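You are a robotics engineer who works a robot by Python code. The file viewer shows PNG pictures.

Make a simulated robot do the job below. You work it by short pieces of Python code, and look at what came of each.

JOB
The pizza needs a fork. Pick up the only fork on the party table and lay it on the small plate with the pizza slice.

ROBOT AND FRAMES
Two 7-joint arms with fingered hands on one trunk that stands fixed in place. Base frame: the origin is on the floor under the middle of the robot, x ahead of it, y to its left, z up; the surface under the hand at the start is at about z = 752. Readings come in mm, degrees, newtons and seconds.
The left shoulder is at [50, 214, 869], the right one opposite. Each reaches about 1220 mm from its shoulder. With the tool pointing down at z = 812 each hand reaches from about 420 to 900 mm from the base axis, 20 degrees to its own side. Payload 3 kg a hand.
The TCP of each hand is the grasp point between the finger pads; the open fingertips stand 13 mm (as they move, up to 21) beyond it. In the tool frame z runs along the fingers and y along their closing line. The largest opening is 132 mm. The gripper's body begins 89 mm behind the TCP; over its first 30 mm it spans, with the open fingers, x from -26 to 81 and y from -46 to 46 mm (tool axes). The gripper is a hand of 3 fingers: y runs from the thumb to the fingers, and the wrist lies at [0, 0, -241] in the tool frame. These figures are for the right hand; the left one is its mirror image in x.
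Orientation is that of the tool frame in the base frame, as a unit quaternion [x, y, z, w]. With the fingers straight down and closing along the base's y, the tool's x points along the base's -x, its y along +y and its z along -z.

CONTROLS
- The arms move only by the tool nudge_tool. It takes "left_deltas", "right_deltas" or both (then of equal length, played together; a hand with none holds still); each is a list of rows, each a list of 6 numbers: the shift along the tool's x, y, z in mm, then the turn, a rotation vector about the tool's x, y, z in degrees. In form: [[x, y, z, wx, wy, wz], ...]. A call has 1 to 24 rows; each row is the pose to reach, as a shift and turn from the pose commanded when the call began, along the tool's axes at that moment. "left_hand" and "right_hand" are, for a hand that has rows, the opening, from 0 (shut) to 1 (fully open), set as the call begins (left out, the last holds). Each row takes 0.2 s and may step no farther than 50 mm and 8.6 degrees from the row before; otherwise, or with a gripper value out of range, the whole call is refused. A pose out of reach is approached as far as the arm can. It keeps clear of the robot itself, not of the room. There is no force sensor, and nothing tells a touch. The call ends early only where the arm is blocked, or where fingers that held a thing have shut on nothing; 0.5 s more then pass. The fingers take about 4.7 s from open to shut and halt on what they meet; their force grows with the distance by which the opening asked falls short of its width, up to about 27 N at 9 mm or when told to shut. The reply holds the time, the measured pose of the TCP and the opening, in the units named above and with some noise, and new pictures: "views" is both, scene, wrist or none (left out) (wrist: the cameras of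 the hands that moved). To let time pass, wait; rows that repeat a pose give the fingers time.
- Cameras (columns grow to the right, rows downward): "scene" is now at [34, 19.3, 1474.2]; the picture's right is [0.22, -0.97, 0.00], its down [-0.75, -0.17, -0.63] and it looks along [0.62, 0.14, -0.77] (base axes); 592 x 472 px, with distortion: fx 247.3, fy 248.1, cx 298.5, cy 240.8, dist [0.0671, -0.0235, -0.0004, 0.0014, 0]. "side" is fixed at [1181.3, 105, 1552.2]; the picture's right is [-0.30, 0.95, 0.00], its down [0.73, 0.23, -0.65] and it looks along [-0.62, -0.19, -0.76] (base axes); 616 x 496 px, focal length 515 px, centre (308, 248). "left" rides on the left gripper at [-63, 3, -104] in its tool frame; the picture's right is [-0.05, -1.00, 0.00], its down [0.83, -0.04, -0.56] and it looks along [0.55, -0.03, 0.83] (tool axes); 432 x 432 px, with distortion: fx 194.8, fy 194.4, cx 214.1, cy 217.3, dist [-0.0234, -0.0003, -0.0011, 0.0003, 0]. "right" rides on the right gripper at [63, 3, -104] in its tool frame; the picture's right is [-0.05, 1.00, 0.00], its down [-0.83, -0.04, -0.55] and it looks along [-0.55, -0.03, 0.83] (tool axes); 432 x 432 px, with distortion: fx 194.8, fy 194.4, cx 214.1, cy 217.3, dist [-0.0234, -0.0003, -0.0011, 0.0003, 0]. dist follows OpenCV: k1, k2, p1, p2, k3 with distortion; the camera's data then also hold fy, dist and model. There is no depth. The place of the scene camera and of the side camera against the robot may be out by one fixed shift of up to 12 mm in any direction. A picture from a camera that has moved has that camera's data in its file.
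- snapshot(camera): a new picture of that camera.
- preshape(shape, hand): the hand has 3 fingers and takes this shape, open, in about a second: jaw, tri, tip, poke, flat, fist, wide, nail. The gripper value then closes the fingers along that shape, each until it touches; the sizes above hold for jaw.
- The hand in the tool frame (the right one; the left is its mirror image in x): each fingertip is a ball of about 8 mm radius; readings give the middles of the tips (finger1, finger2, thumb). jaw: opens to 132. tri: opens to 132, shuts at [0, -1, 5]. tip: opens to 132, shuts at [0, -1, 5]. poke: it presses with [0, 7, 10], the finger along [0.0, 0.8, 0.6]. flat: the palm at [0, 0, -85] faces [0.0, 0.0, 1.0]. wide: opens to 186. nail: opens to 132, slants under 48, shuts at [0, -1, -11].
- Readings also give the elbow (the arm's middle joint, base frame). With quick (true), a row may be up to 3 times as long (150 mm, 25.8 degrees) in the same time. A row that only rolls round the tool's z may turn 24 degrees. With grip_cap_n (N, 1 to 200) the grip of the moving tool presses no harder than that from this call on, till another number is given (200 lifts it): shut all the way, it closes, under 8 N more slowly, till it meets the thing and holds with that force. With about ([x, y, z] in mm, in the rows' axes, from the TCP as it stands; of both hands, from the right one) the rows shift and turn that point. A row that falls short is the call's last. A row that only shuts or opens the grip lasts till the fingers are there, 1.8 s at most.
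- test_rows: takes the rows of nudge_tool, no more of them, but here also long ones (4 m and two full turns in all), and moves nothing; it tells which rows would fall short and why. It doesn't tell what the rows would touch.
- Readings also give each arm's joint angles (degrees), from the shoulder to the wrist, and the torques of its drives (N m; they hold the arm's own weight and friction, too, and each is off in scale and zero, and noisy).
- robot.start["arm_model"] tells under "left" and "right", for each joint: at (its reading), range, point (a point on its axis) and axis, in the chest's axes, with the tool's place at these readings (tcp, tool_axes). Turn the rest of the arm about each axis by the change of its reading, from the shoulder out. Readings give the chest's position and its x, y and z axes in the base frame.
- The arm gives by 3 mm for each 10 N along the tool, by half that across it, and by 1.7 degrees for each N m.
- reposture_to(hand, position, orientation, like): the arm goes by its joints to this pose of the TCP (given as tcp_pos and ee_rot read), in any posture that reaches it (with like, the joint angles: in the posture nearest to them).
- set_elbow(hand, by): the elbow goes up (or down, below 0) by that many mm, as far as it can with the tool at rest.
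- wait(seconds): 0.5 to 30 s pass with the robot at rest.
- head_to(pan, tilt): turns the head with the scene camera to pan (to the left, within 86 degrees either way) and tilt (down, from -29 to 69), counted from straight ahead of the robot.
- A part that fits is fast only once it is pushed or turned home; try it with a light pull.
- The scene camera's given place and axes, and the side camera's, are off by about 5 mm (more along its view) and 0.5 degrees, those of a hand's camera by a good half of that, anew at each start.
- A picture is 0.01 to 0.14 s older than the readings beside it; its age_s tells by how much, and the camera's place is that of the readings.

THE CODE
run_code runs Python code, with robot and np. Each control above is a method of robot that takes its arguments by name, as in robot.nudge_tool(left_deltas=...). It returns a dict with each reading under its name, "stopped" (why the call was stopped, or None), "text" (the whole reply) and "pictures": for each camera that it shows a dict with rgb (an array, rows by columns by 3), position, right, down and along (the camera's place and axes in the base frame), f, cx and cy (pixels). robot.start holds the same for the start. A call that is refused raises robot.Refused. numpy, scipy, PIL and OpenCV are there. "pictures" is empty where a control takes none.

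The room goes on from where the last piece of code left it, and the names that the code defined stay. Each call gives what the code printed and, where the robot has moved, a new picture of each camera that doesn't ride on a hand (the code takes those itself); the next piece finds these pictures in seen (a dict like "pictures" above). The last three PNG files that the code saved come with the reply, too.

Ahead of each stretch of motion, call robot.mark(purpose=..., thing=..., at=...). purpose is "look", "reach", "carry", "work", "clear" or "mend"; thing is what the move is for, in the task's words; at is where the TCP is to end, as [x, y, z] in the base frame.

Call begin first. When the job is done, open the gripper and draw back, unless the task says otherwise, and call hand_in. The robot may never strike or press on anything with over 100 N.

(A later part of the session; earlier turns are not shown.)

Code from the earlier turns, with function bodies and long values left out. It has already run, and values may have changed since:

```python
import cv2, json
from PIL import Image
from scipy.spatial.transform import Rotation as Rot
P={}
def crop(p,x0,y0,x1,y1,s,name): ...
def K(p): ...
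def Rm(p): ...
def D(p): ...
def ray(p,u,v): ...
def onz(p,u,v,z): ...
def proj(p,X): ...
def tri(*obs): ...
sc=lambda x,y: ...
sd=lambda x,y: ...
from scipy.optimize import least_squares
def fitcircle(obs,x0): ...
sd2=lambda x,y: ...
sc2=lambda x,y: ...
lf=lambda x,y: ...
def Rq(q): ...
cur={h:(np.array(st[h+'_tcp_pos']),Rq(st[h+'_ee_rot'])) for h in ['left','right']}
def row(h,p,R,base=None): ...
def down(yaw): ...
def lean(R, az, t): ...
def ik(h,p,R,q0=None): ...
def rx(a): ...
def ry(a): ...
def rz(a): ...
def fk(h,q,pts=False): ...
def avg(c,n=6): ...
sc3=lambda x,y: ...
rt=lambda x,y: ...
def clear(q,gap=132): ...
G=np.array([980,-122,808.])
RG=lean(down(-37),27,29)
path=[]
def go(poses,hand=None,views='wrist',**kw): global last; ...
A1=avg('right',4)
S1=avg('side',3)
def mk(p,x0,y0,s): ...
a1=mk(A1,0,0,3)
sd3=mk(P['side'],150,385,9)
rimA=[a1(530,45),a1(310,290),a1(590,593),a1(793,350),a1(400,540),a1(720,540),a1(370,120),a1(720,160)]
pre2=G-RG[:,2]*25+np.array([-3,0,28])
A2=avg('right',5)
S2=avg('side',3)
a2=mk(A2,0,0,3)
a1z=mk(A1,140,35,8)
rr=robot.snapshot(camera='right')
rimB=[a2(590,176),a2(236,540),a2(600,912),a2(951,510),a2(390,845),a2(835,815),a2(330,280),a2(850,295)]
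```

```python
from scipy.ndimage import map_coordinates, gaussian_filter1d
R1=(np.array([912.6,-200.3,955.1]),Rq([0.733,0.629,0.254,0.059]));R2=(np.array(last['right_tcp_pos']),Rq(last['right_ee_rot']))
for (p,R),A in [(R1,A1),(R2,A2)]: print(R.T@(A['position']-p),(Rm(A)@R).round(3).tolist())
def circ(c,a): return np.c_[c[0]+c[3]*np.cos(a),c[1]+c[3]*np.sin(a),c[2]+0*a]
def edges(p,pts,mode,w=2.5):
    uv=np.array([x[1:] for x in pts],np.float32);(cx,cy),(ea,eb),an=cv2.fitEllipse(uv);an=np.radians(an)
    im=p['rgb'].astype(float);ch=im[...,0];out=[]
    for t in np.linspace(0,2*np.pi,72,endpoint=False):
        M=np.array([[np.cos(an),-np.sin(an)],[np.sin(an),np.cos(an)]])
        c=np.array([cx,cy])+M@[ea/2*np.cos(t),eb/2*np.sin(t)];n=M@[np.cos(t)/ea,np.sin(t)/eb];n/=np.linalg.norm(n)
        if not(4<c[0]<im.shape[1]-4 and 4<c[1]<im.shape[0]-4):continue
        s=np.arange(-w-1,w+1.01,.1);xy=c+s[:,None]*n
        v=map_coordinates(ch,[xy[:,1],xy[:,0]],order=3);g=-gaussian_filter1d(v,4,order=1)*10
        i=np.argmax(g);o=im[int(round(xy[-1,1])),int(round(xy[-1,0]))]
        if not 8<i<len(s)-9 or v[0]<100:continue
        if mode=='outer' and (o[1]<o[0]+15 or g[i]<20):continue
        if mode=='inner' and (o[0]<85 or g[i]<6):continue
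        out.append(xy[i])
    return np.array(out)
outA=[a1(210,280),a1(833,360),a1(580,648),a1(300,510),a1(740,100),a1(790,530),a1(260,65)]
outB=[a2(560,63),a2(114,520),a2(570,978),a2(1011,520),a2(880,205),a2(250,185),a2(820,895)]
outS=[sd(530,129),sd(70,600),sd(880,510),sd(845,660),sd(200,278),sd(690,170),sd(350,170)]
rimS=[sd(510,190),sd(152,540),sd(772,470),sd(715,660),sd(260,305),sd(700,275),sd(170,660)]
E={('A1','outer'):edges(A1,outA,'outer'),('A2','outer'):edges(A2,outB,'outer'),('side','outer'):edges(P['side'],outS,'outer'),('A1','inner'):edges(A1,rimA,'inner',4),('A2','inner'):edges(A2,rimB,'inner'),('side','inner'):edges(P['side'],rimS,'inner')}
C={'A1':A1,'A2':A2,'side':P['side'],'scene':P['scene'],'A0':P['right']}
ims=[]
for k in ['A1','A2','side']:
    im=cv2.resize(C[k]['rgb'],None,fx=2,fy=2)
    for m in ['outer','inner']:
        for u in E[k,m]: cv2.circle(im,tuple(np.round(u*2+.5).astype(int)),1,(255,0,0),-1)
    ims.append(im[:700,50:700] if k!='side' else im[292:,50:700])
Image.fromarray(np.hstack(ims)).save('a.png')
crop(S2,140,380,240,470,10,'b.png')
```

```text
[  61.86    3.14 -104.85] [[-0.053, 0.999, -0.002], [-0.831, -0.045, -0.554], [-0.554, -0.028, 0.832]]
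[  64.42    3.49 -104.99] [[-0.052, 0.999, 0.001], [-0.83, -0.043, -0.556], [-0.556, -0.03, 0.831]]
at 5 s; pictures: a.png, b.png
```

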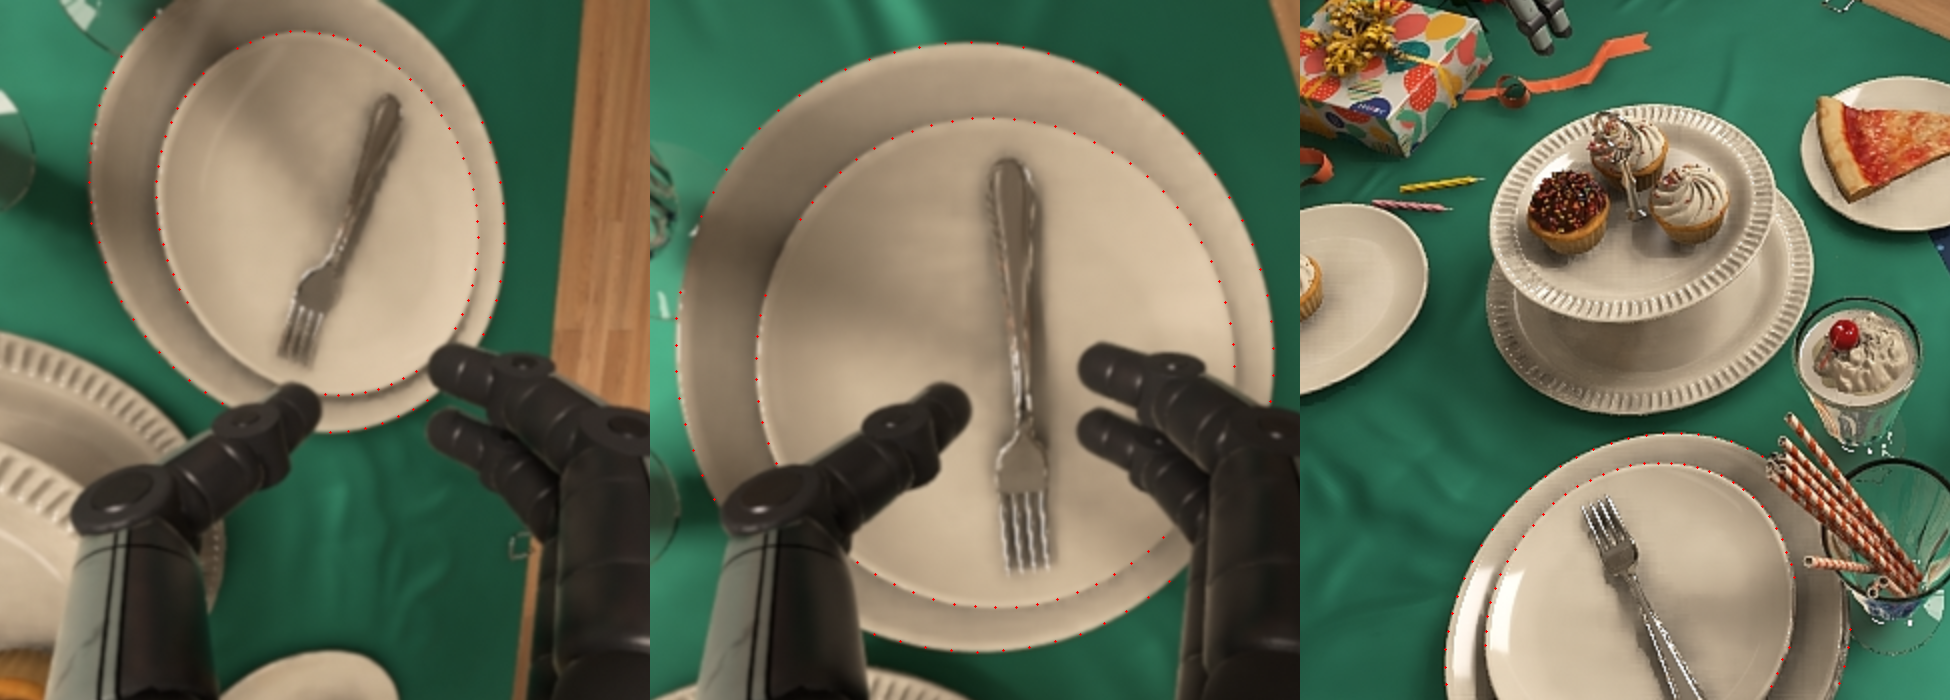

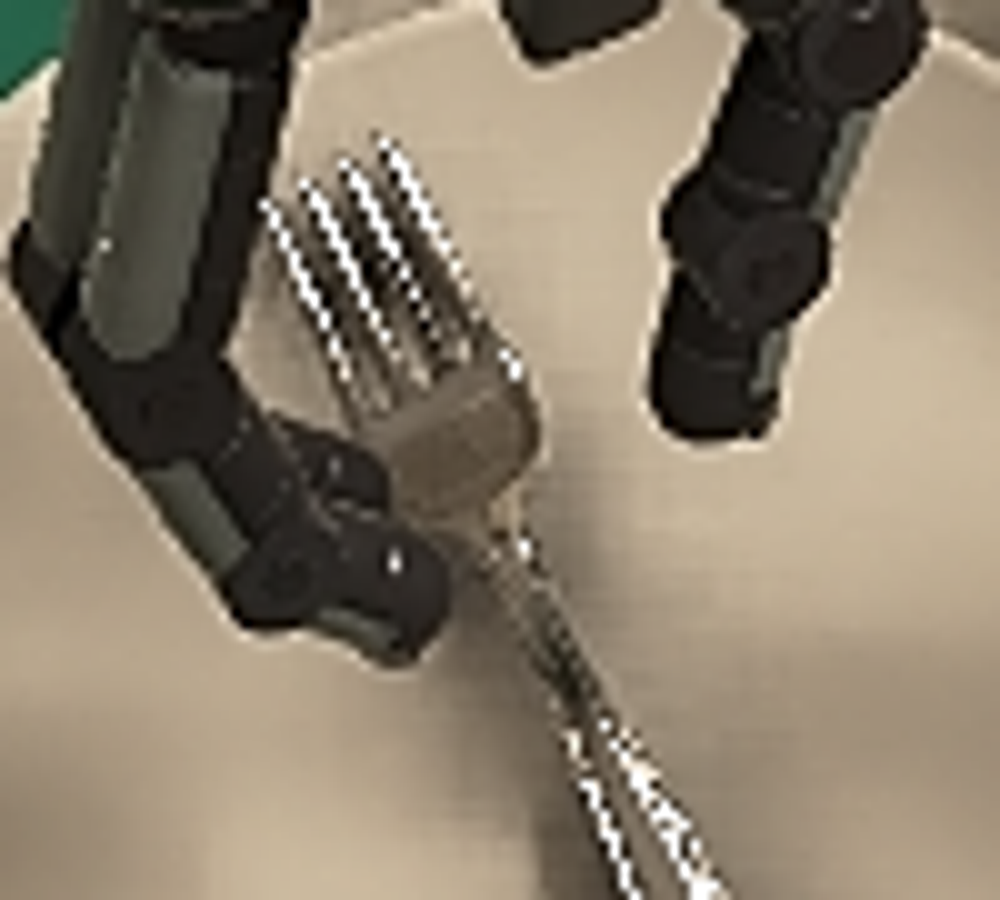

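```python
Rct=Rot.from_matrix(np.array([[-0.0525,0.999,0],[-0.8305,-0.044,-0.555],[-0.555,-0.029,0.8315]])).as_matrix();tc=np.array([63,3.3,-104.3])
def toolof(A):
    R=Rot.from_matrix(Rm(A).T@Rct).as_matrix();return A['position']-R@tc,R
T={'A0':toolof(P['right']),'A1':toolof(A1),'A2':toolof(A2)}
print([T[k][0] for k in T])
tips=np.array([[12,25.2,5.0],[-12,25.2,5.2],[0,-26,4.0]])
def adj(p,dp,dr):
    q=dict(p);M=Rm(p)@Rot.from_rotvec(dr,degrees=True).as_matrix().T
    q['position']=p['position']+dp;q['right'],q['down'],q['along']=M;return q
def cams(x):
    c={k:adj(C[k],T[k][1]@x[0:3],T[k][1]@x[3:6]) for k in T}
    c['A1']=adj(c['A1'],x[18:21],x[21:24])
    c['side']=adj(C['side'],x[6:9],x[9:12]);c['scene']=adj(C['scene'],x[12:15],x[15:18]);return c
s1=mk(S1,70,200,6);s2=mk(S2,140,380,10);s0=mk(P['side'],430,60,5);a2z=mk(A2,160,70,6);a1y=mk(A1,150,110,14)
wp=lambda k,t:T[k][0]+T[k][1]@np.array(t)
Lp,LR=np.array([592.4,215.2,1022.4]),cur['left'][1]
known=[('A2',wp('A2',tips[0]),a2z(549,683)),('A2',wp('A2',tips[1]),a2z(541,873)),('A2',wp('A2',tips[2]),a2z(80,801)),
('side',wp('A2',tips[2]),s2(708,383)),('side',wp('A2',tips[0]),s2(388,590)),('side',wp('A2',tips[1]),s2(330,492)),('side',wp('A1',tips[2]),s1(542,793)),('side',wp('A1',tips[0]),s1(416,918)),
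('side',Lp+LR@[0,-75,4],s0(118,657)),('side',Lp+LR@[-12,74.5,5],s0(641,843)),('scene',wp('A0',[12,74,5]),sc3(410,689)),('scene',wp('A0',[0,-75,4]),sc3(740,742))]
feat={'tineL':[('A1',a1y(205,955)),('A2',a2z(264,1308)),('side',s2(380,135))],'tineR':[('A1',a1y(425,1047)),('A2',a2z(387,1297)),('side',s2(260,195))],
'slot':[('A1',a1y(405,632)),('A2',a2z(305,1058)),('side',s2(432,385))],
'end':[('A1',a1z(640,92)),('A2',a2z(265,54)),('scene',sc2(338,238))],
'clip':[('A1',a1(842,822)),('A2',a2(1220,900))],
'cherry1':[('scene',sc2(308,425)),('side',sd2(787,572))],'cherry2':[('scene',sc(143,316)),('side',sd2(1292,531))],
'ptip':[('scene',sc(225,850)),('side',sd2(1128,138))],'card1':[('scene',sc(262,565)),('side',sd2(1030,507))],'card2':[('scene',sc(55,643)),('side',sd2(1351,403))],'card3':[('scene',sc(165,850)),('side',sd2(1188,167))]}
fn=list(feat)
x0=np.r_[np.zeros(24),[980,-120,789,142,0,0],[978,-123,800,110,0,0],np.concatenate([tri(*[o for k,o in feat[n]])[0] for n in fn])]
def rays(p,uv):
    x=cv2.undistortPoints(uv.reshape(-1,1,2).astype(float),K(p),D(p)).reshape(-1,2);return np.c_[x,np.ones(len(x))]@Rm(p)
def res(x,parts=False):
    c=cams(x);o={}
    o['prior']=x[:24]/np.r_[[2.5]*3,[.3]*3,[8]*3,[.5]*3,[8]*3,[.5]*3,[.7]*3,[.1]*3]
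    o['known']=np.concatenate([(proj(c[k],X)[0]-ob[1:])/.7 for k,X,ob in known])
    for (k,m),uv in E.items():
        cc=x[24:30] if m=='outer' else x[30:36];n=np.array([cc[4],cc[5],1]);d=rays(c[k],uv);t=((cc[:3]-c[k]['position'])@n)/(d@n);X=c[k]['position']+d*t[:,None]
        o[k+m]=(np.linalg.norm(X-cc[:3],axis=1)-cc[3])/(2.5 if m=='outer' else 1.5)
    o['feat']=np.concatenate([(proj(c[k],x[36+3*i:39+3*i])[0]-ob[1:])/.7 for i,n in enumerate(fn) for k,ob in feat[n]])
    return o if parts else np.concatenate(list(o.values()))
sol=least_squares(res,x0,loss='soft_l1',x_scale='jac');x=sol.x;CC=cams(x);XB=x.copy()
print(x[:24].reshape(-1,6));print(x[24:28],x[28:30]*57.3,x[30:34],x[34:36]*57.3)
for i,n in enumerate(fn):print(n,x[36+3*i:39+3*i])
for k,v in res(x,True).items():print(k,np.sqrt((v**2).mean()).round(2),v.round(1) if k in['known','feat'] else '')
```

```text
[array([ 646.09, -396.08, 1015.47]), array([ 912.34, -201.35,  955.21]), array([ 964.46, -128.73,  854.45])]
[[ -0.69   1.33  -1.11   0.01  -0.31  -0.01]
 [ -1.02   0.9  -13.64  -0.29   0.46   0.13]
 [ -2.39  -2.19  -5.31   0.04   0.05  -0.18]
 [  0.28  -0.91   0.6   -0.09  -0.05  -0.08]]
[ 979.24 -121.03  790.62  141.93] [-0.25  1.07] [ 978.6  -126.33  801.33  108.29] [ 0.31 -0.24]
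tineL [ 911.22 -189.51  801.39]
tineR [ 925.83 -202.88  801.61]
slot [ 942.23 -167.15  791.97]
end [1038.07  -52.24  797.36]
clip [1104.41 -483.38  748.45]
cherry1 [782.84 -39.13 902.9 ]
cherry2 [705.94 135.27 898.78]
ptip [382.17  16.25 767.95]
card1 [621.06  23.44 753.21]
card2 [516.82 156.69 755.93]
card3 [380.63  50.86 754.79]
prior 0.67 
known 0.75 [ 1.2 -0.7  0.2  0.4 -1.3  1.9  0.  -0.7  0.2  0.7 -0.6  1.2  0.7  0.3
  0.4  0.8  0.6 -0.5 -0.4  0.1 -0.1  0.8 -0.  -0.3]
A1outer 0.34 
A2outer 0.2 
sideouter 0.2 
A1inner 0.32 
A2inner 0.26 
sideinner 0.43 
feat 0.84 [-1.  -0.3  0.9 -0.5 -0.1 -0.9 -3.9 -0.5  0.7 -0.5 -0.8 -0.7  0.2  0.1
 -0.2  0.1 -0.1  0.1  2.3  2.1 -2.2 -0.3  0.  -0.3  0.6 -0.  -0.3  0.2
  0.1  0.   0.   0.   0.   0.   0.   0.  -0.4 -0.  -0.2 -0.   0.2  0.
  0.1  0.  -0.2 -0.  -0.1 -0.   0.4  0.   0.3  0. ]
at 5 s; pictures: none, as the robot has not moved
```

```python
f0=onz(CC['A2'],*a2z(325,1303)[1:],801.5);f1=onz(CC['A2'],*a2z(265,54)[1:],799)
fd=(f1-f0)*[1,1,0];FL=np.linalg.norm(fd);fd/=FL;fnrm=np.array([fd[1],-fd[0],0]);print(f0,f1,FL,np.degrees(np.arctan2(fd[1],fd[0])))
def rect(p,o,u,v,ur,vr,s=6):
    U,V=np.meshgrid(np.arange(ur[0],ur[1],1/s),np.arange(vr[1],vr[0],-1/s))
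    uv=proj(p,o+U.reshape(-1,1)*u+V.reshape(-1,1)*v).reshape(*U.shape,2).astype(np.float32)
    im=cv2.remap(p['rgb'],uv[...,0],uv[...,1],cv2.INTER_CUBIC)
    for a in range(ur[0],ur[1],10):
        for b in range(vr[0],vr[1],10): cv2.circle(im,(int((a-ur[0])*s),int((vr[1]-b)*s)),1,(0,0,255),-1)
        if a%20==0:cv2.putText(im,str(a),(int((a-ur[0])*s)-8,12),0,.45,(0,0,255))
    for b in range(vr[0],vr[1],10):cv2.putText(im,str(b),(0,int((vr[1]-b)*s)+4),0,.45,(0,0,255))
    return im
o=f0*[1,1,0];Z=np.array([0,0,1.])
Image.fromarray(np.vstack([rect(CC['scene'],o,fd,Z,(-20,210),(770,830)),rect(CC['A2'],o+Z*802,fd,-fnrm,(-20,210),(-30,20)),rect(CC['A1'],o+Z*802,fd,-fnrm,(-20,210),(-30,20)),rect(CC['side'],o+Z*802,fd,-fnrm,(-20,210),(-30,20))])).save('a.png')
```

```text
[ 917.77 -196.    801.5 ] [1038.28  -53.68  799.  ] 186.4875403621705 49.74350359796115
at 5 s; pictures: a.png
```

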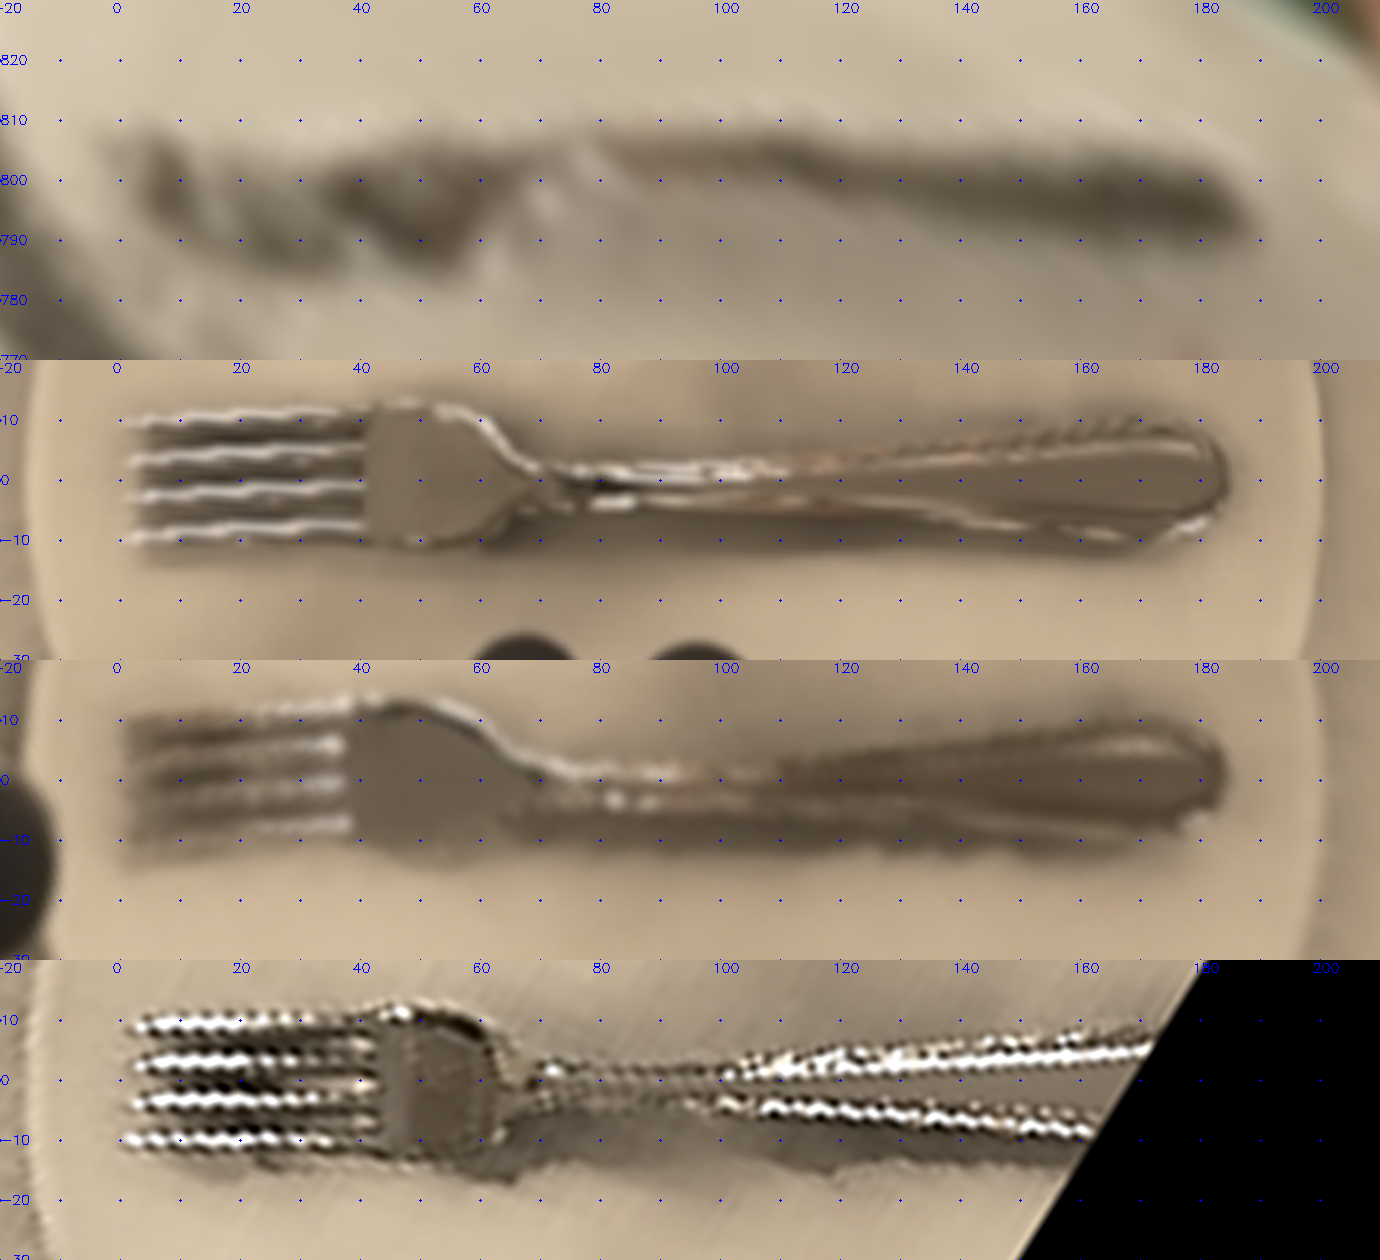

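```python
Ng=o+fd*83+fnrm*0.6+Z*802.3
def grasp(az,t):
    z=lean(np.eye(3),az,t)@[0,0,-1.];f=fd+Z*np.tan(np.radians(8));y=np.cross(z,f);y/=np.linalg.norm(y);R=np.column_stack([np.cross(y,z),y,z]);return Ng-R@[0,-.4,4.6],R
for az,t in [(12,25),(15,25),(15,26),(18,26),(18,27),(22,27),(27,29)]:
    p,R=grasp(az,t);q,e=ik('right',p+[2,1,3],R,last['right_joint angles']);e2=ik('right',p+[8,1,0],R,last['right_joint angles'])[1]
    print(az,t,p,q.round(),round(e,1),round(e2,1),R[2,:2],clear(q,20)['stand'],clear(q,20)['straw1'])
```

```text
12 25 [ 970.24 -133.71  806.57] [-15.  31.   8.  -5.   6.  27.  40.] 0.0 0.8 [0.33 0.26] 58 50
15 25 [ 970.27 -133.8   806.57] [-13.  31.   7.  -5.   8.  27.  40.] 0.0 1.6 [0.34 0.24] 53 51
15 26 [ 970.2  -133.82  806.54] [-18.  31.  10.  -4.   9.  26.  37.] 0.0 0.0 [0.36 0.25] 56 51
18 26 [ 970.23 -133.93  806.53] [-16.  31.   9.  -4.  10.  26.  37.] 0.0 0.0 [0.37 0.24] 51 53
18 27 [ 970.16 -133.95  806.5 ] [-19.  31.  12.  -4.  11.  26.  35.] 0.0 0.0 [0.38 0.24] 54 52
22 27 [ 970.21 -134.08  806.49] [-17.  31.  10.  -4.  13.  26.  36.] 0.0 0.0 [0.4  0.22] 47 55
27 29 [ 970.16 -134.32  806.4 ] [-18.  31.  12.  -3.  17.  25.  32.] 0.0 0.0 [0.44 0.2 ] 43 59
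at 5 s; pictures: none, as the robot has not moved
```

```python
G,RG=grasp(16,26)
err=T['A2'][0]-cur['right'][0];print(err)
from scipy.spatial.transform import Slerp
def slerp(Ra,Rb,u): return Slerp([0,1],Rot.from_matrix([Ra,Rb]))(u).as_matrix()
p0,R0=cur['right'];tgt=G+Z*9-err
robot.mark(purpose='reach',thing='fork',at=G.tolist())
r=go([(p0+(tgt-p0)*u,slerp(R0,RG,min(1,u*1.2))) for u in [.4,.75,.93,1]],hand=0.15)
def look(n=4):
    A=avg('right',n);p,R=toolof(A);return adj(A,R@XB[:3],R@XB[3:6]),p,R
def side(n=3): return adj(avg('side',n),XB[6:9],XB[9:12])
A3,p3,R3=look();S3=side()
tw=p3+np.array(last['right_fingertips'])@R3.T
print(p3,p3-cur['right'][0],'tips s,n,z',(tw-o)@np.c_[fd,fnrm,Z])
Image.fromarray(np.vstack([rect(c,o+Z*802,fd,-fnrm,(-20,210),(-35,35)) for c in [CC['A2'],A3,S3]])).save('a.png')
```

```text
[-1.74 -1.23 -3.41]
stopped None
clock: 5.8
right_tcp_pos: [972.6, -131.8, 819.2]
right_ee_rot: [0.882, 0.414, 0.224, 0.036]
right_finger_gap: 19.8
right_shape: jaw
right_fingertips: [[11.8, 18.0, 5.0], [-11.6, 17.8, 5.5], [0.8, -19.5, 3.9]]
right_joint angles: [-17.7, 31.3, 10.3, -4.7, 9.5, 26.7, 37.7]
right_joint torques: [0.52, -24.25, 0.44, -5.96, 0.31, -0.08, 0.33]
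right_elbow: [598.4, -165.8, 1059.7]
right joints allow a turn about the tool's z of: [130.0, -220.0]
err [0.66 0.83 0.25] [-0.12  0.18  0.19] {'stand': 60, 'straw1': 47, 'straw2': 82, 'shake': 86, 'cup': 116, 'cup2': 66}
[ 973.14 -131.84  819.41] [1.19 0.79 0.46] tips s,n,z [[ 96.87  18.76 823.73]
 [ 75.3   20.05 814.73]
 [ 87.65 -17.14 811.3 ]]
at 6 s; pictures: scene, side, a.png
```

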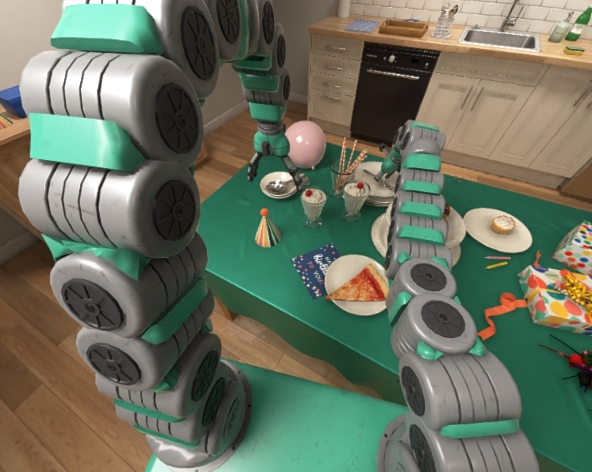

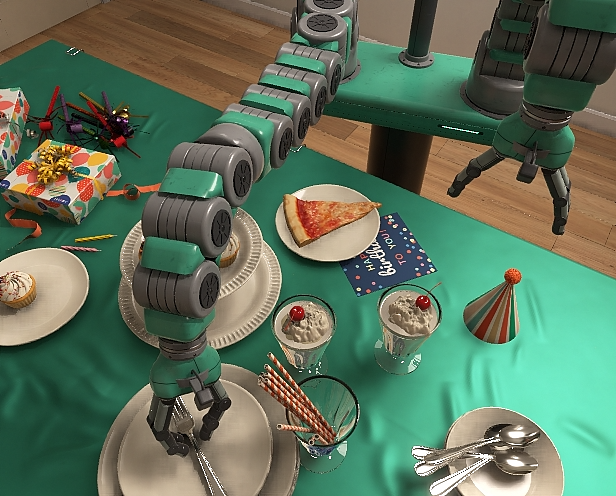

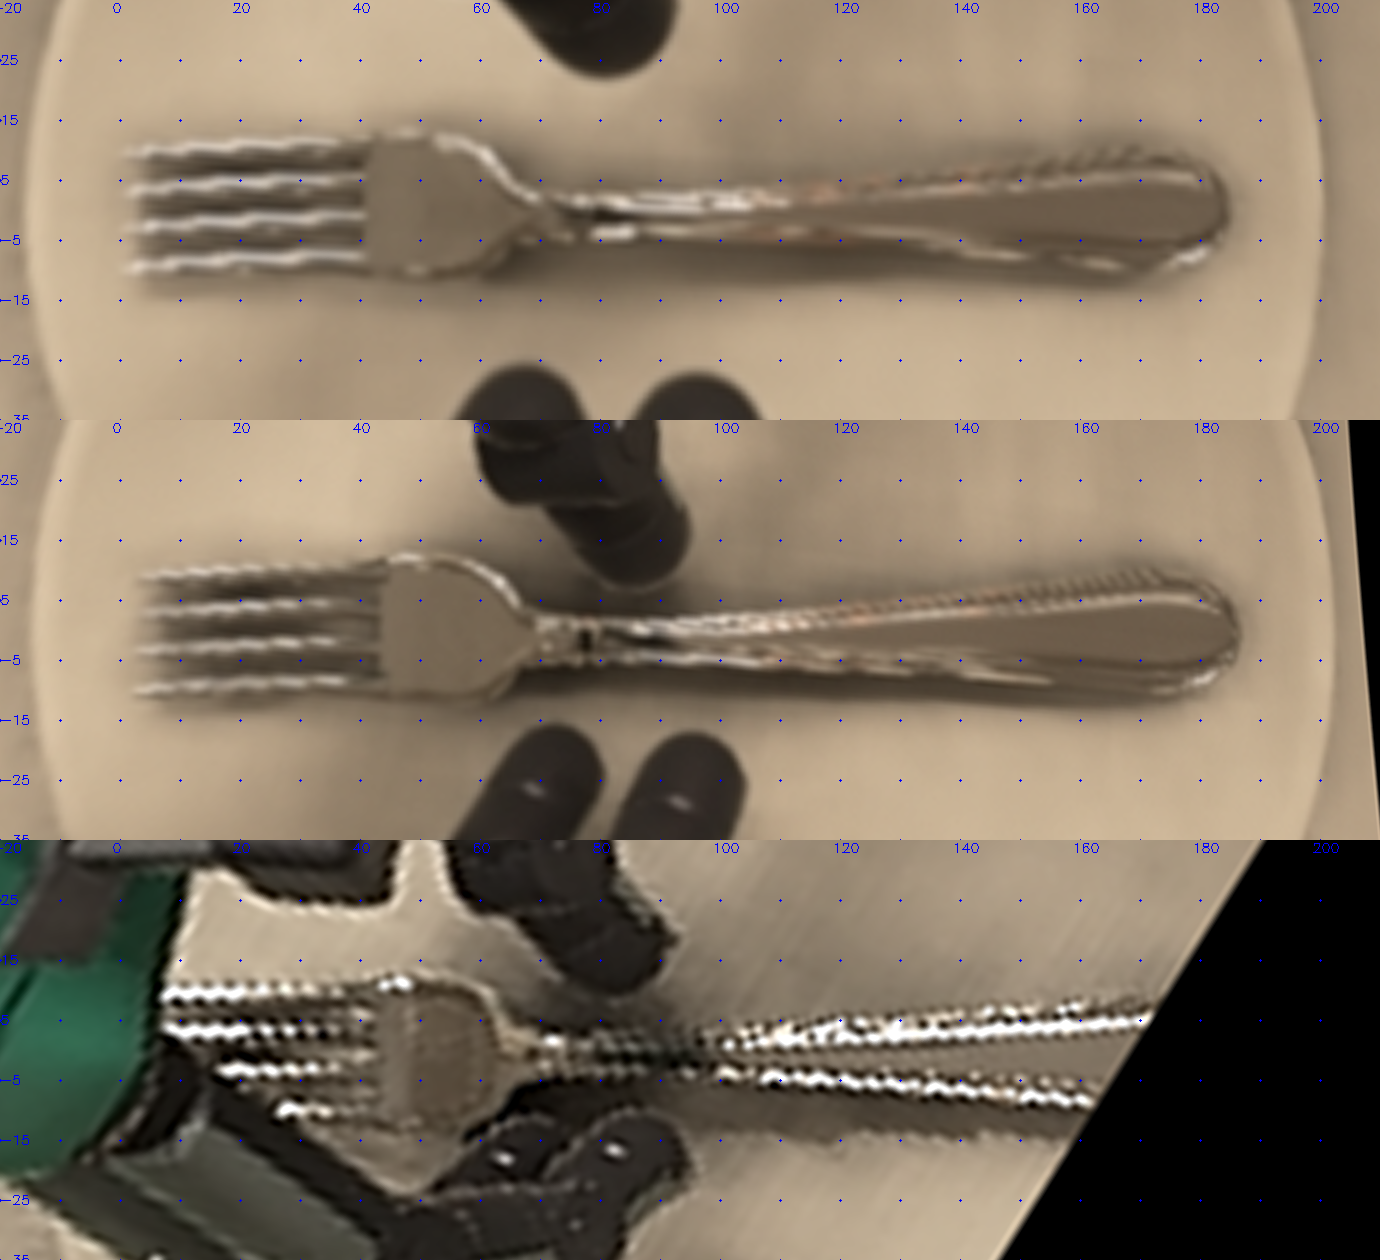

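```python
p0,R0=cur['right'];d=-Z*12.5-fd*0.7
r=go([(p0+d*u,RG) for u in [.5,.85,1]])
A4,p4,R4=look();S4=side()
tw=p4+np.array(last['right_fingertips'])@R4.T
print(p4,p4-cur['right'][0],'tips s,n,z',(tw-o)@np.c_[fd,fnrm,Z])
Image.fromarray(np.vstack([rect(c,o+Z*802,fd,-fnrm,(-20,210),(-35,35)) for c in [A4,S4]])).save('a.png')
```

```text
stopped None
clock: 6.6
right_tcp_pos: [969.8, -131.1, 809.6]
right_ee_rot: [0.882, 0.414, 0.224, 0.036]
right_finger_gap: 19.4
right_shape: jaw
right_fingertips: [[12.4, 18.8, 5.5], [-11.3, 18.5, 6.0], [-0.6, -17.3, 3.8]]
right_joint angles: [-19.6, 31.2, 11.5, -4.1, 10.1, 26.1, 36.7]
right_joint torques: [1.62, -8.7, 2.37, 5.42, -0.51, 2.02, 0.21]
right_elbow: [597.2, -159.0, 1057.8]
right joints allow a turn about the tool's z of: [130.0, -220.0]
err [-1.69  2.06  3.15] [-0.12  0.18  0.19] {'stand': 59, 'straw1': 47, 'straw2': 83, 'shake': 81, 'cup': 111, 'cup2': 63}
[ 969.78 -130.38  809.13] [-1.71  2.79  2.68] tips s,n,z [[ 96.54  16.12 813.34]
 [ 74.71  17.31 804.16]
 [ 85.17 -18.51 801.25]]
at 7 s; pictures: scene, side, a.png
```

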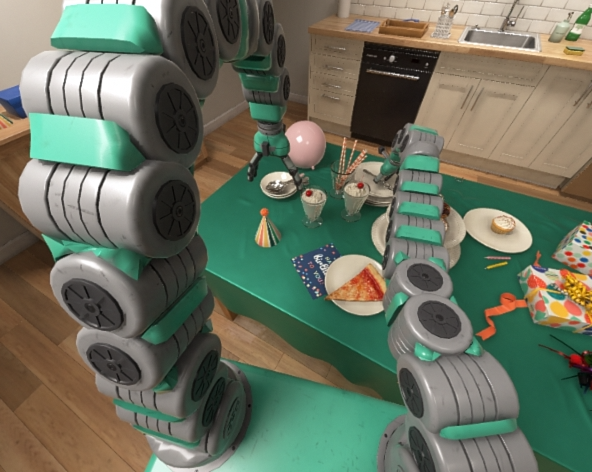

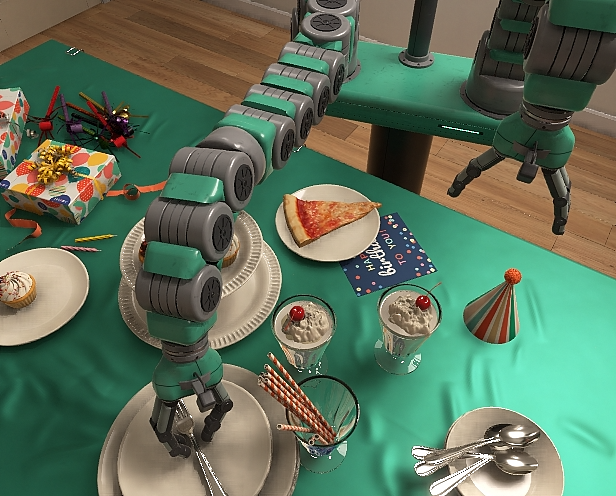

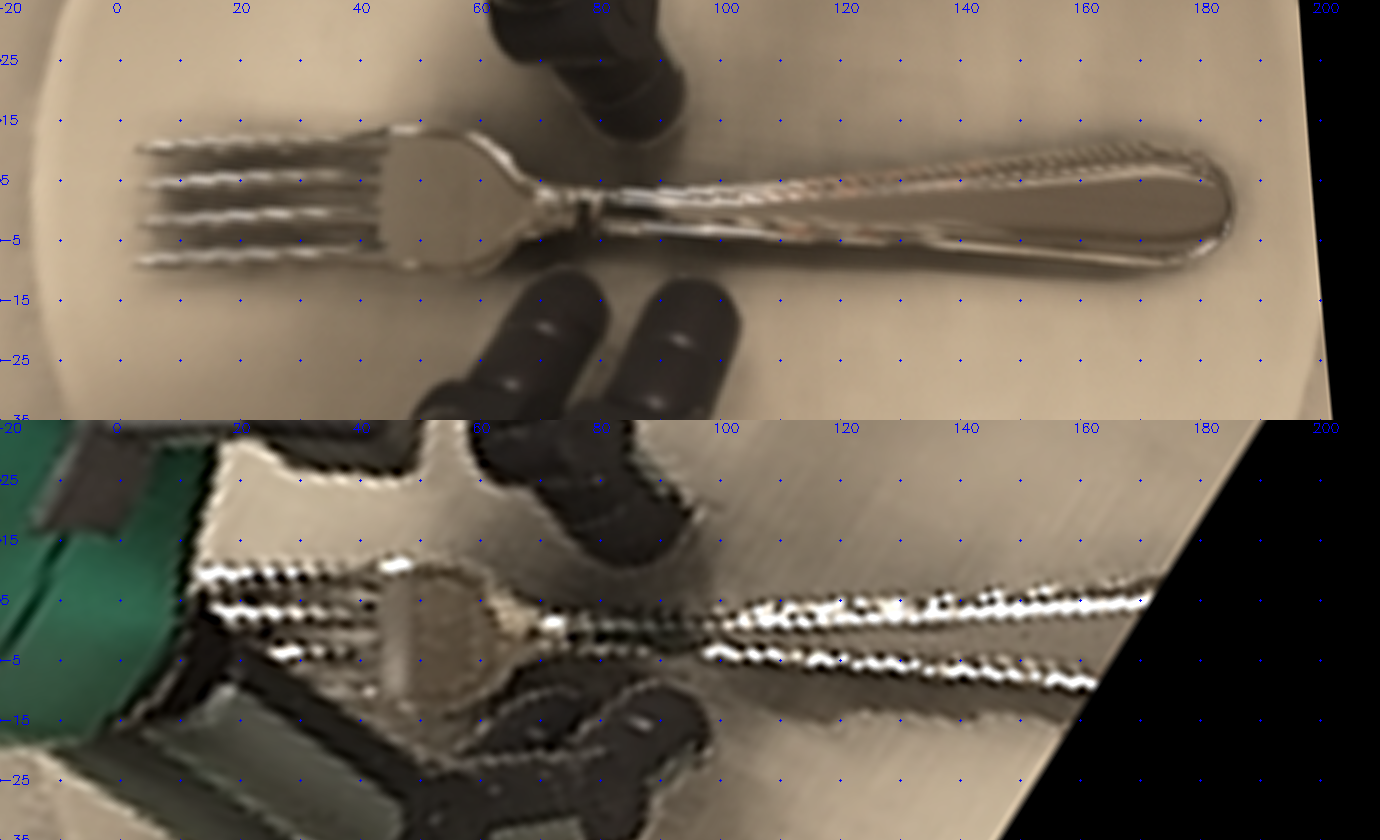

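```python
p0,R0=cur['right']
r=go([(p0+Z*0.6,RG)]*3,hand=0,grip_cap_n=7.5)
A5,p5,R5=look();S5=side()
tw=p5+np.array(last['right_fingertips'])@R5.T
print(p5,p5-cur['right'][0],'tips s,n,z',(tw-o)@np.c_[fd,fnrm,Z])
Image.fromarray(np.vstack([rect(c,o+Z*802,fd,-fnrm,(-20,210),(-45,45)) for c in [A5,S5]])).save('a.png')
```

```text
stopped None
clock: 8.3
right_tcp_pos: [970.5, -132.0, 806.9]
right_ee_rot: [0.881, 0.414, 0.223, 0.037]
right_finger_gap: 2.9
right_shape: jaw
right_fingertips: [[12.0, 6.0, 3.8], [-11.8, 10.2, 4.9], [0.1, -8.5, 2.8]]
right_joint angles: [-19.0, 31.4, 11.2, -4.3, 10.0, 26.1, 36.8]
right_joint torques: [0.91, -20.49, 0.16, -3.39, 0.17, 0.36, 0.33]
right_elbow: [598.2, -162.6, 1058.2]
right joints allow a turn about the tool's z of: [130.0, -220.0]
err [-0.99  1.16 -0.15] [-0.17  0.06  0.11] {'stand': 55, 'straw1': 51, 'straw2': 86, 'shake': 84, 'cup': 108, 'cup2': 60}
[ 971.6  -132.6   807.57] [0.1  0.56 0.52] tips s,n,z [[ 95.49   6.16 810.02]
 [ 73.61  11.88 801.43]
 [ 84.6   -7.42 802.96]]
at 8 s; pictures: scene, side, a.png
```

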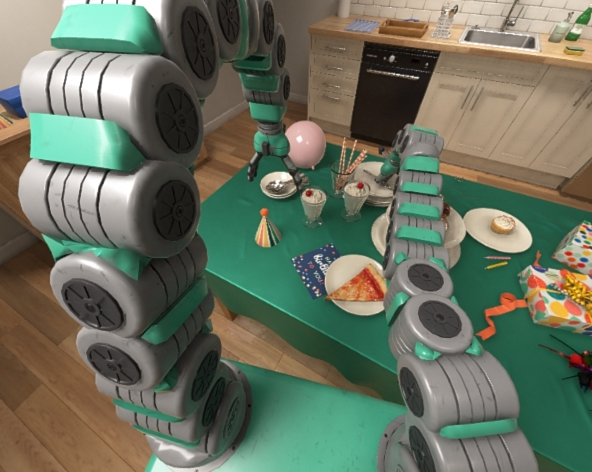

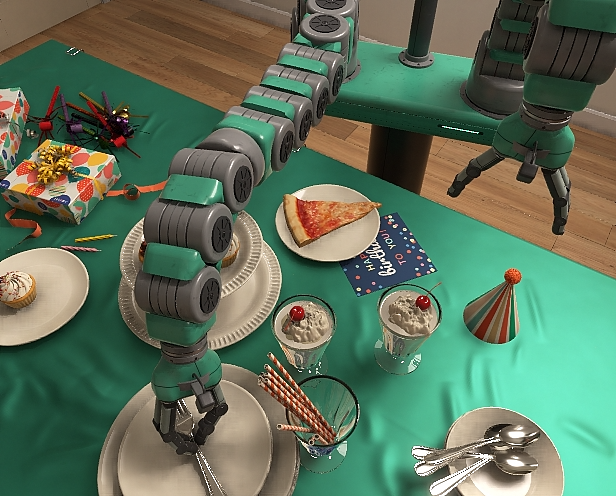

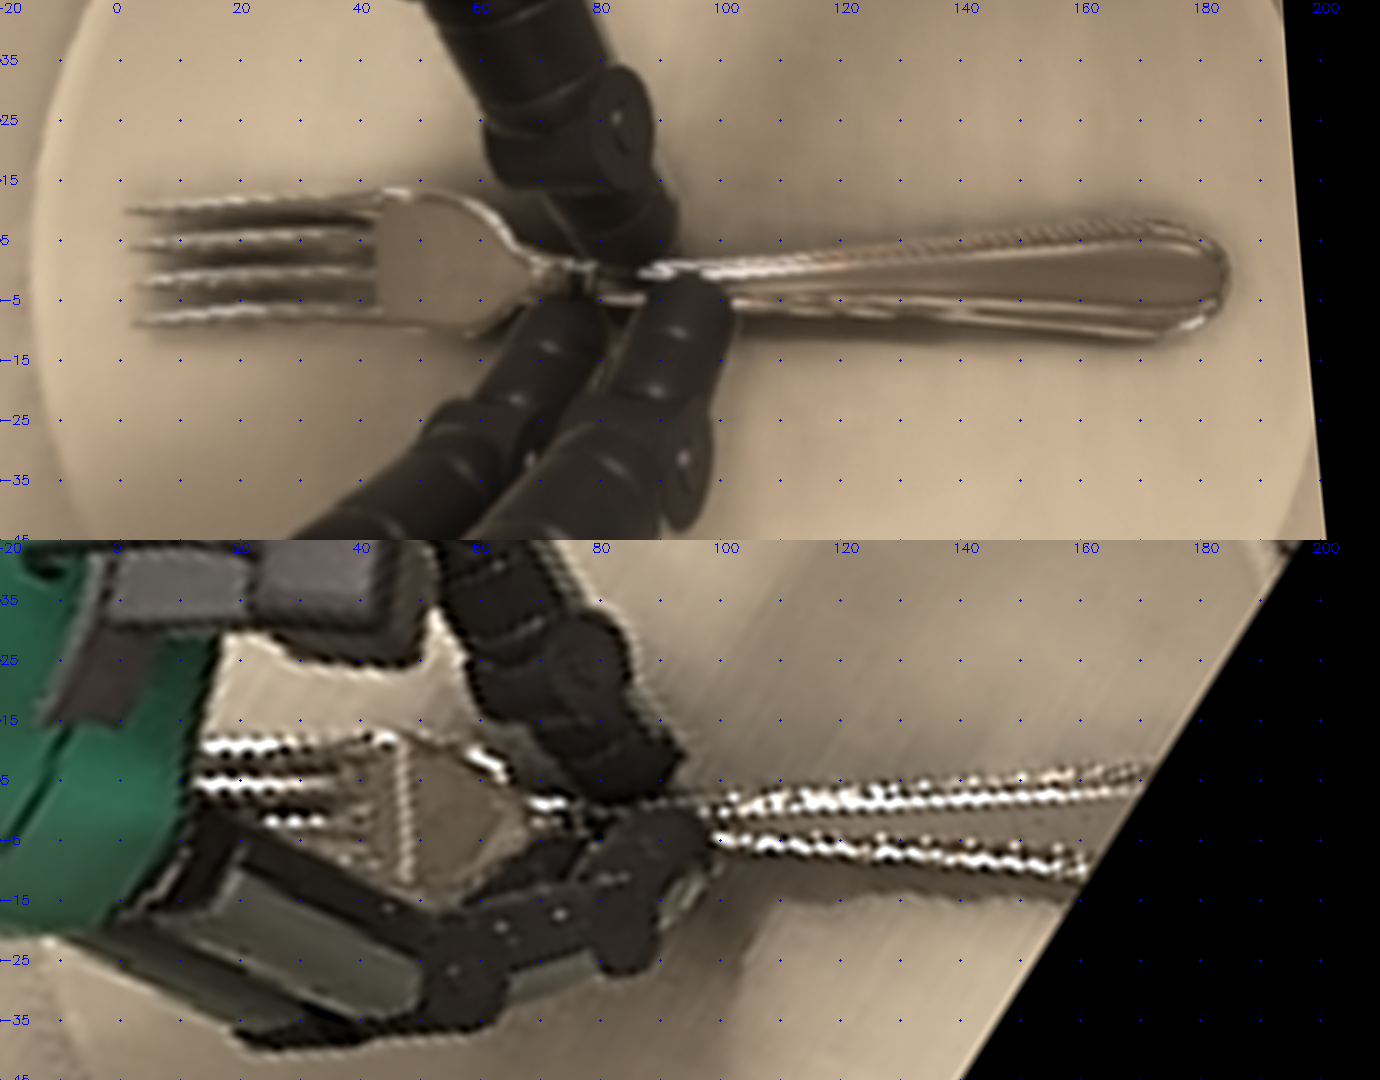

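```python
robot.mark(purpose='carry',thing='fork',at=[500,-40,778])
p0,R0=cur['right']
r=go([(p0+Z*h+np.array([-.15*h,0,0]),RG) for h in [3,9,17,25,33,40]])
A6,p6,R6=look();S6=side()
Image.fromarray(np.hstack([cv2.resize(a['rgb'][20:380,110:330],None,fx=3,fy=3,interpolation=cv2.INTER_CUBIC) for a in [A5,A6]])).save('a.png')
crop(S6,100,330,290,496,5,'b.png');crop(avg('scene',4),335,130,425,220,10,'c.png')
```

```text
stopped None
clock: 10.0
right_tcp_pos: [965.8, -132.6, 846.6]
right_ee_rot: [0.882, 0.414, 0.223, 0.037]
right_finger_gap: 0.2
right_shape: jaw
right_fingertips: [[12.1, 4.0, 4.5], [-12.0, 5.7, 4.2], [0.1, -5.7, 1.6]]
right_joint angles: [-20.4, 30.6, 12.1, -4.7, 9.2, 27.5, 36.9]
right_joint torques: [1.15, -24.66, -0.17, -6.25, 0.29, -0.4, 0.38]
right_elbow: [592.5, -158.9, 1080.7]
right joints allow a turn about the tool's z of: [130.0, -220.0]
err [ 0.31  0.56 -0.45] [-0.17  0.03  0.16] {'stand': 79, 'straw1': 41, 'straw2': 80, 'shake': 86, 'cup': 131, 'cup2': 87}
at 10 s; pictures: scene, side, a.png, b.png, c.png
```

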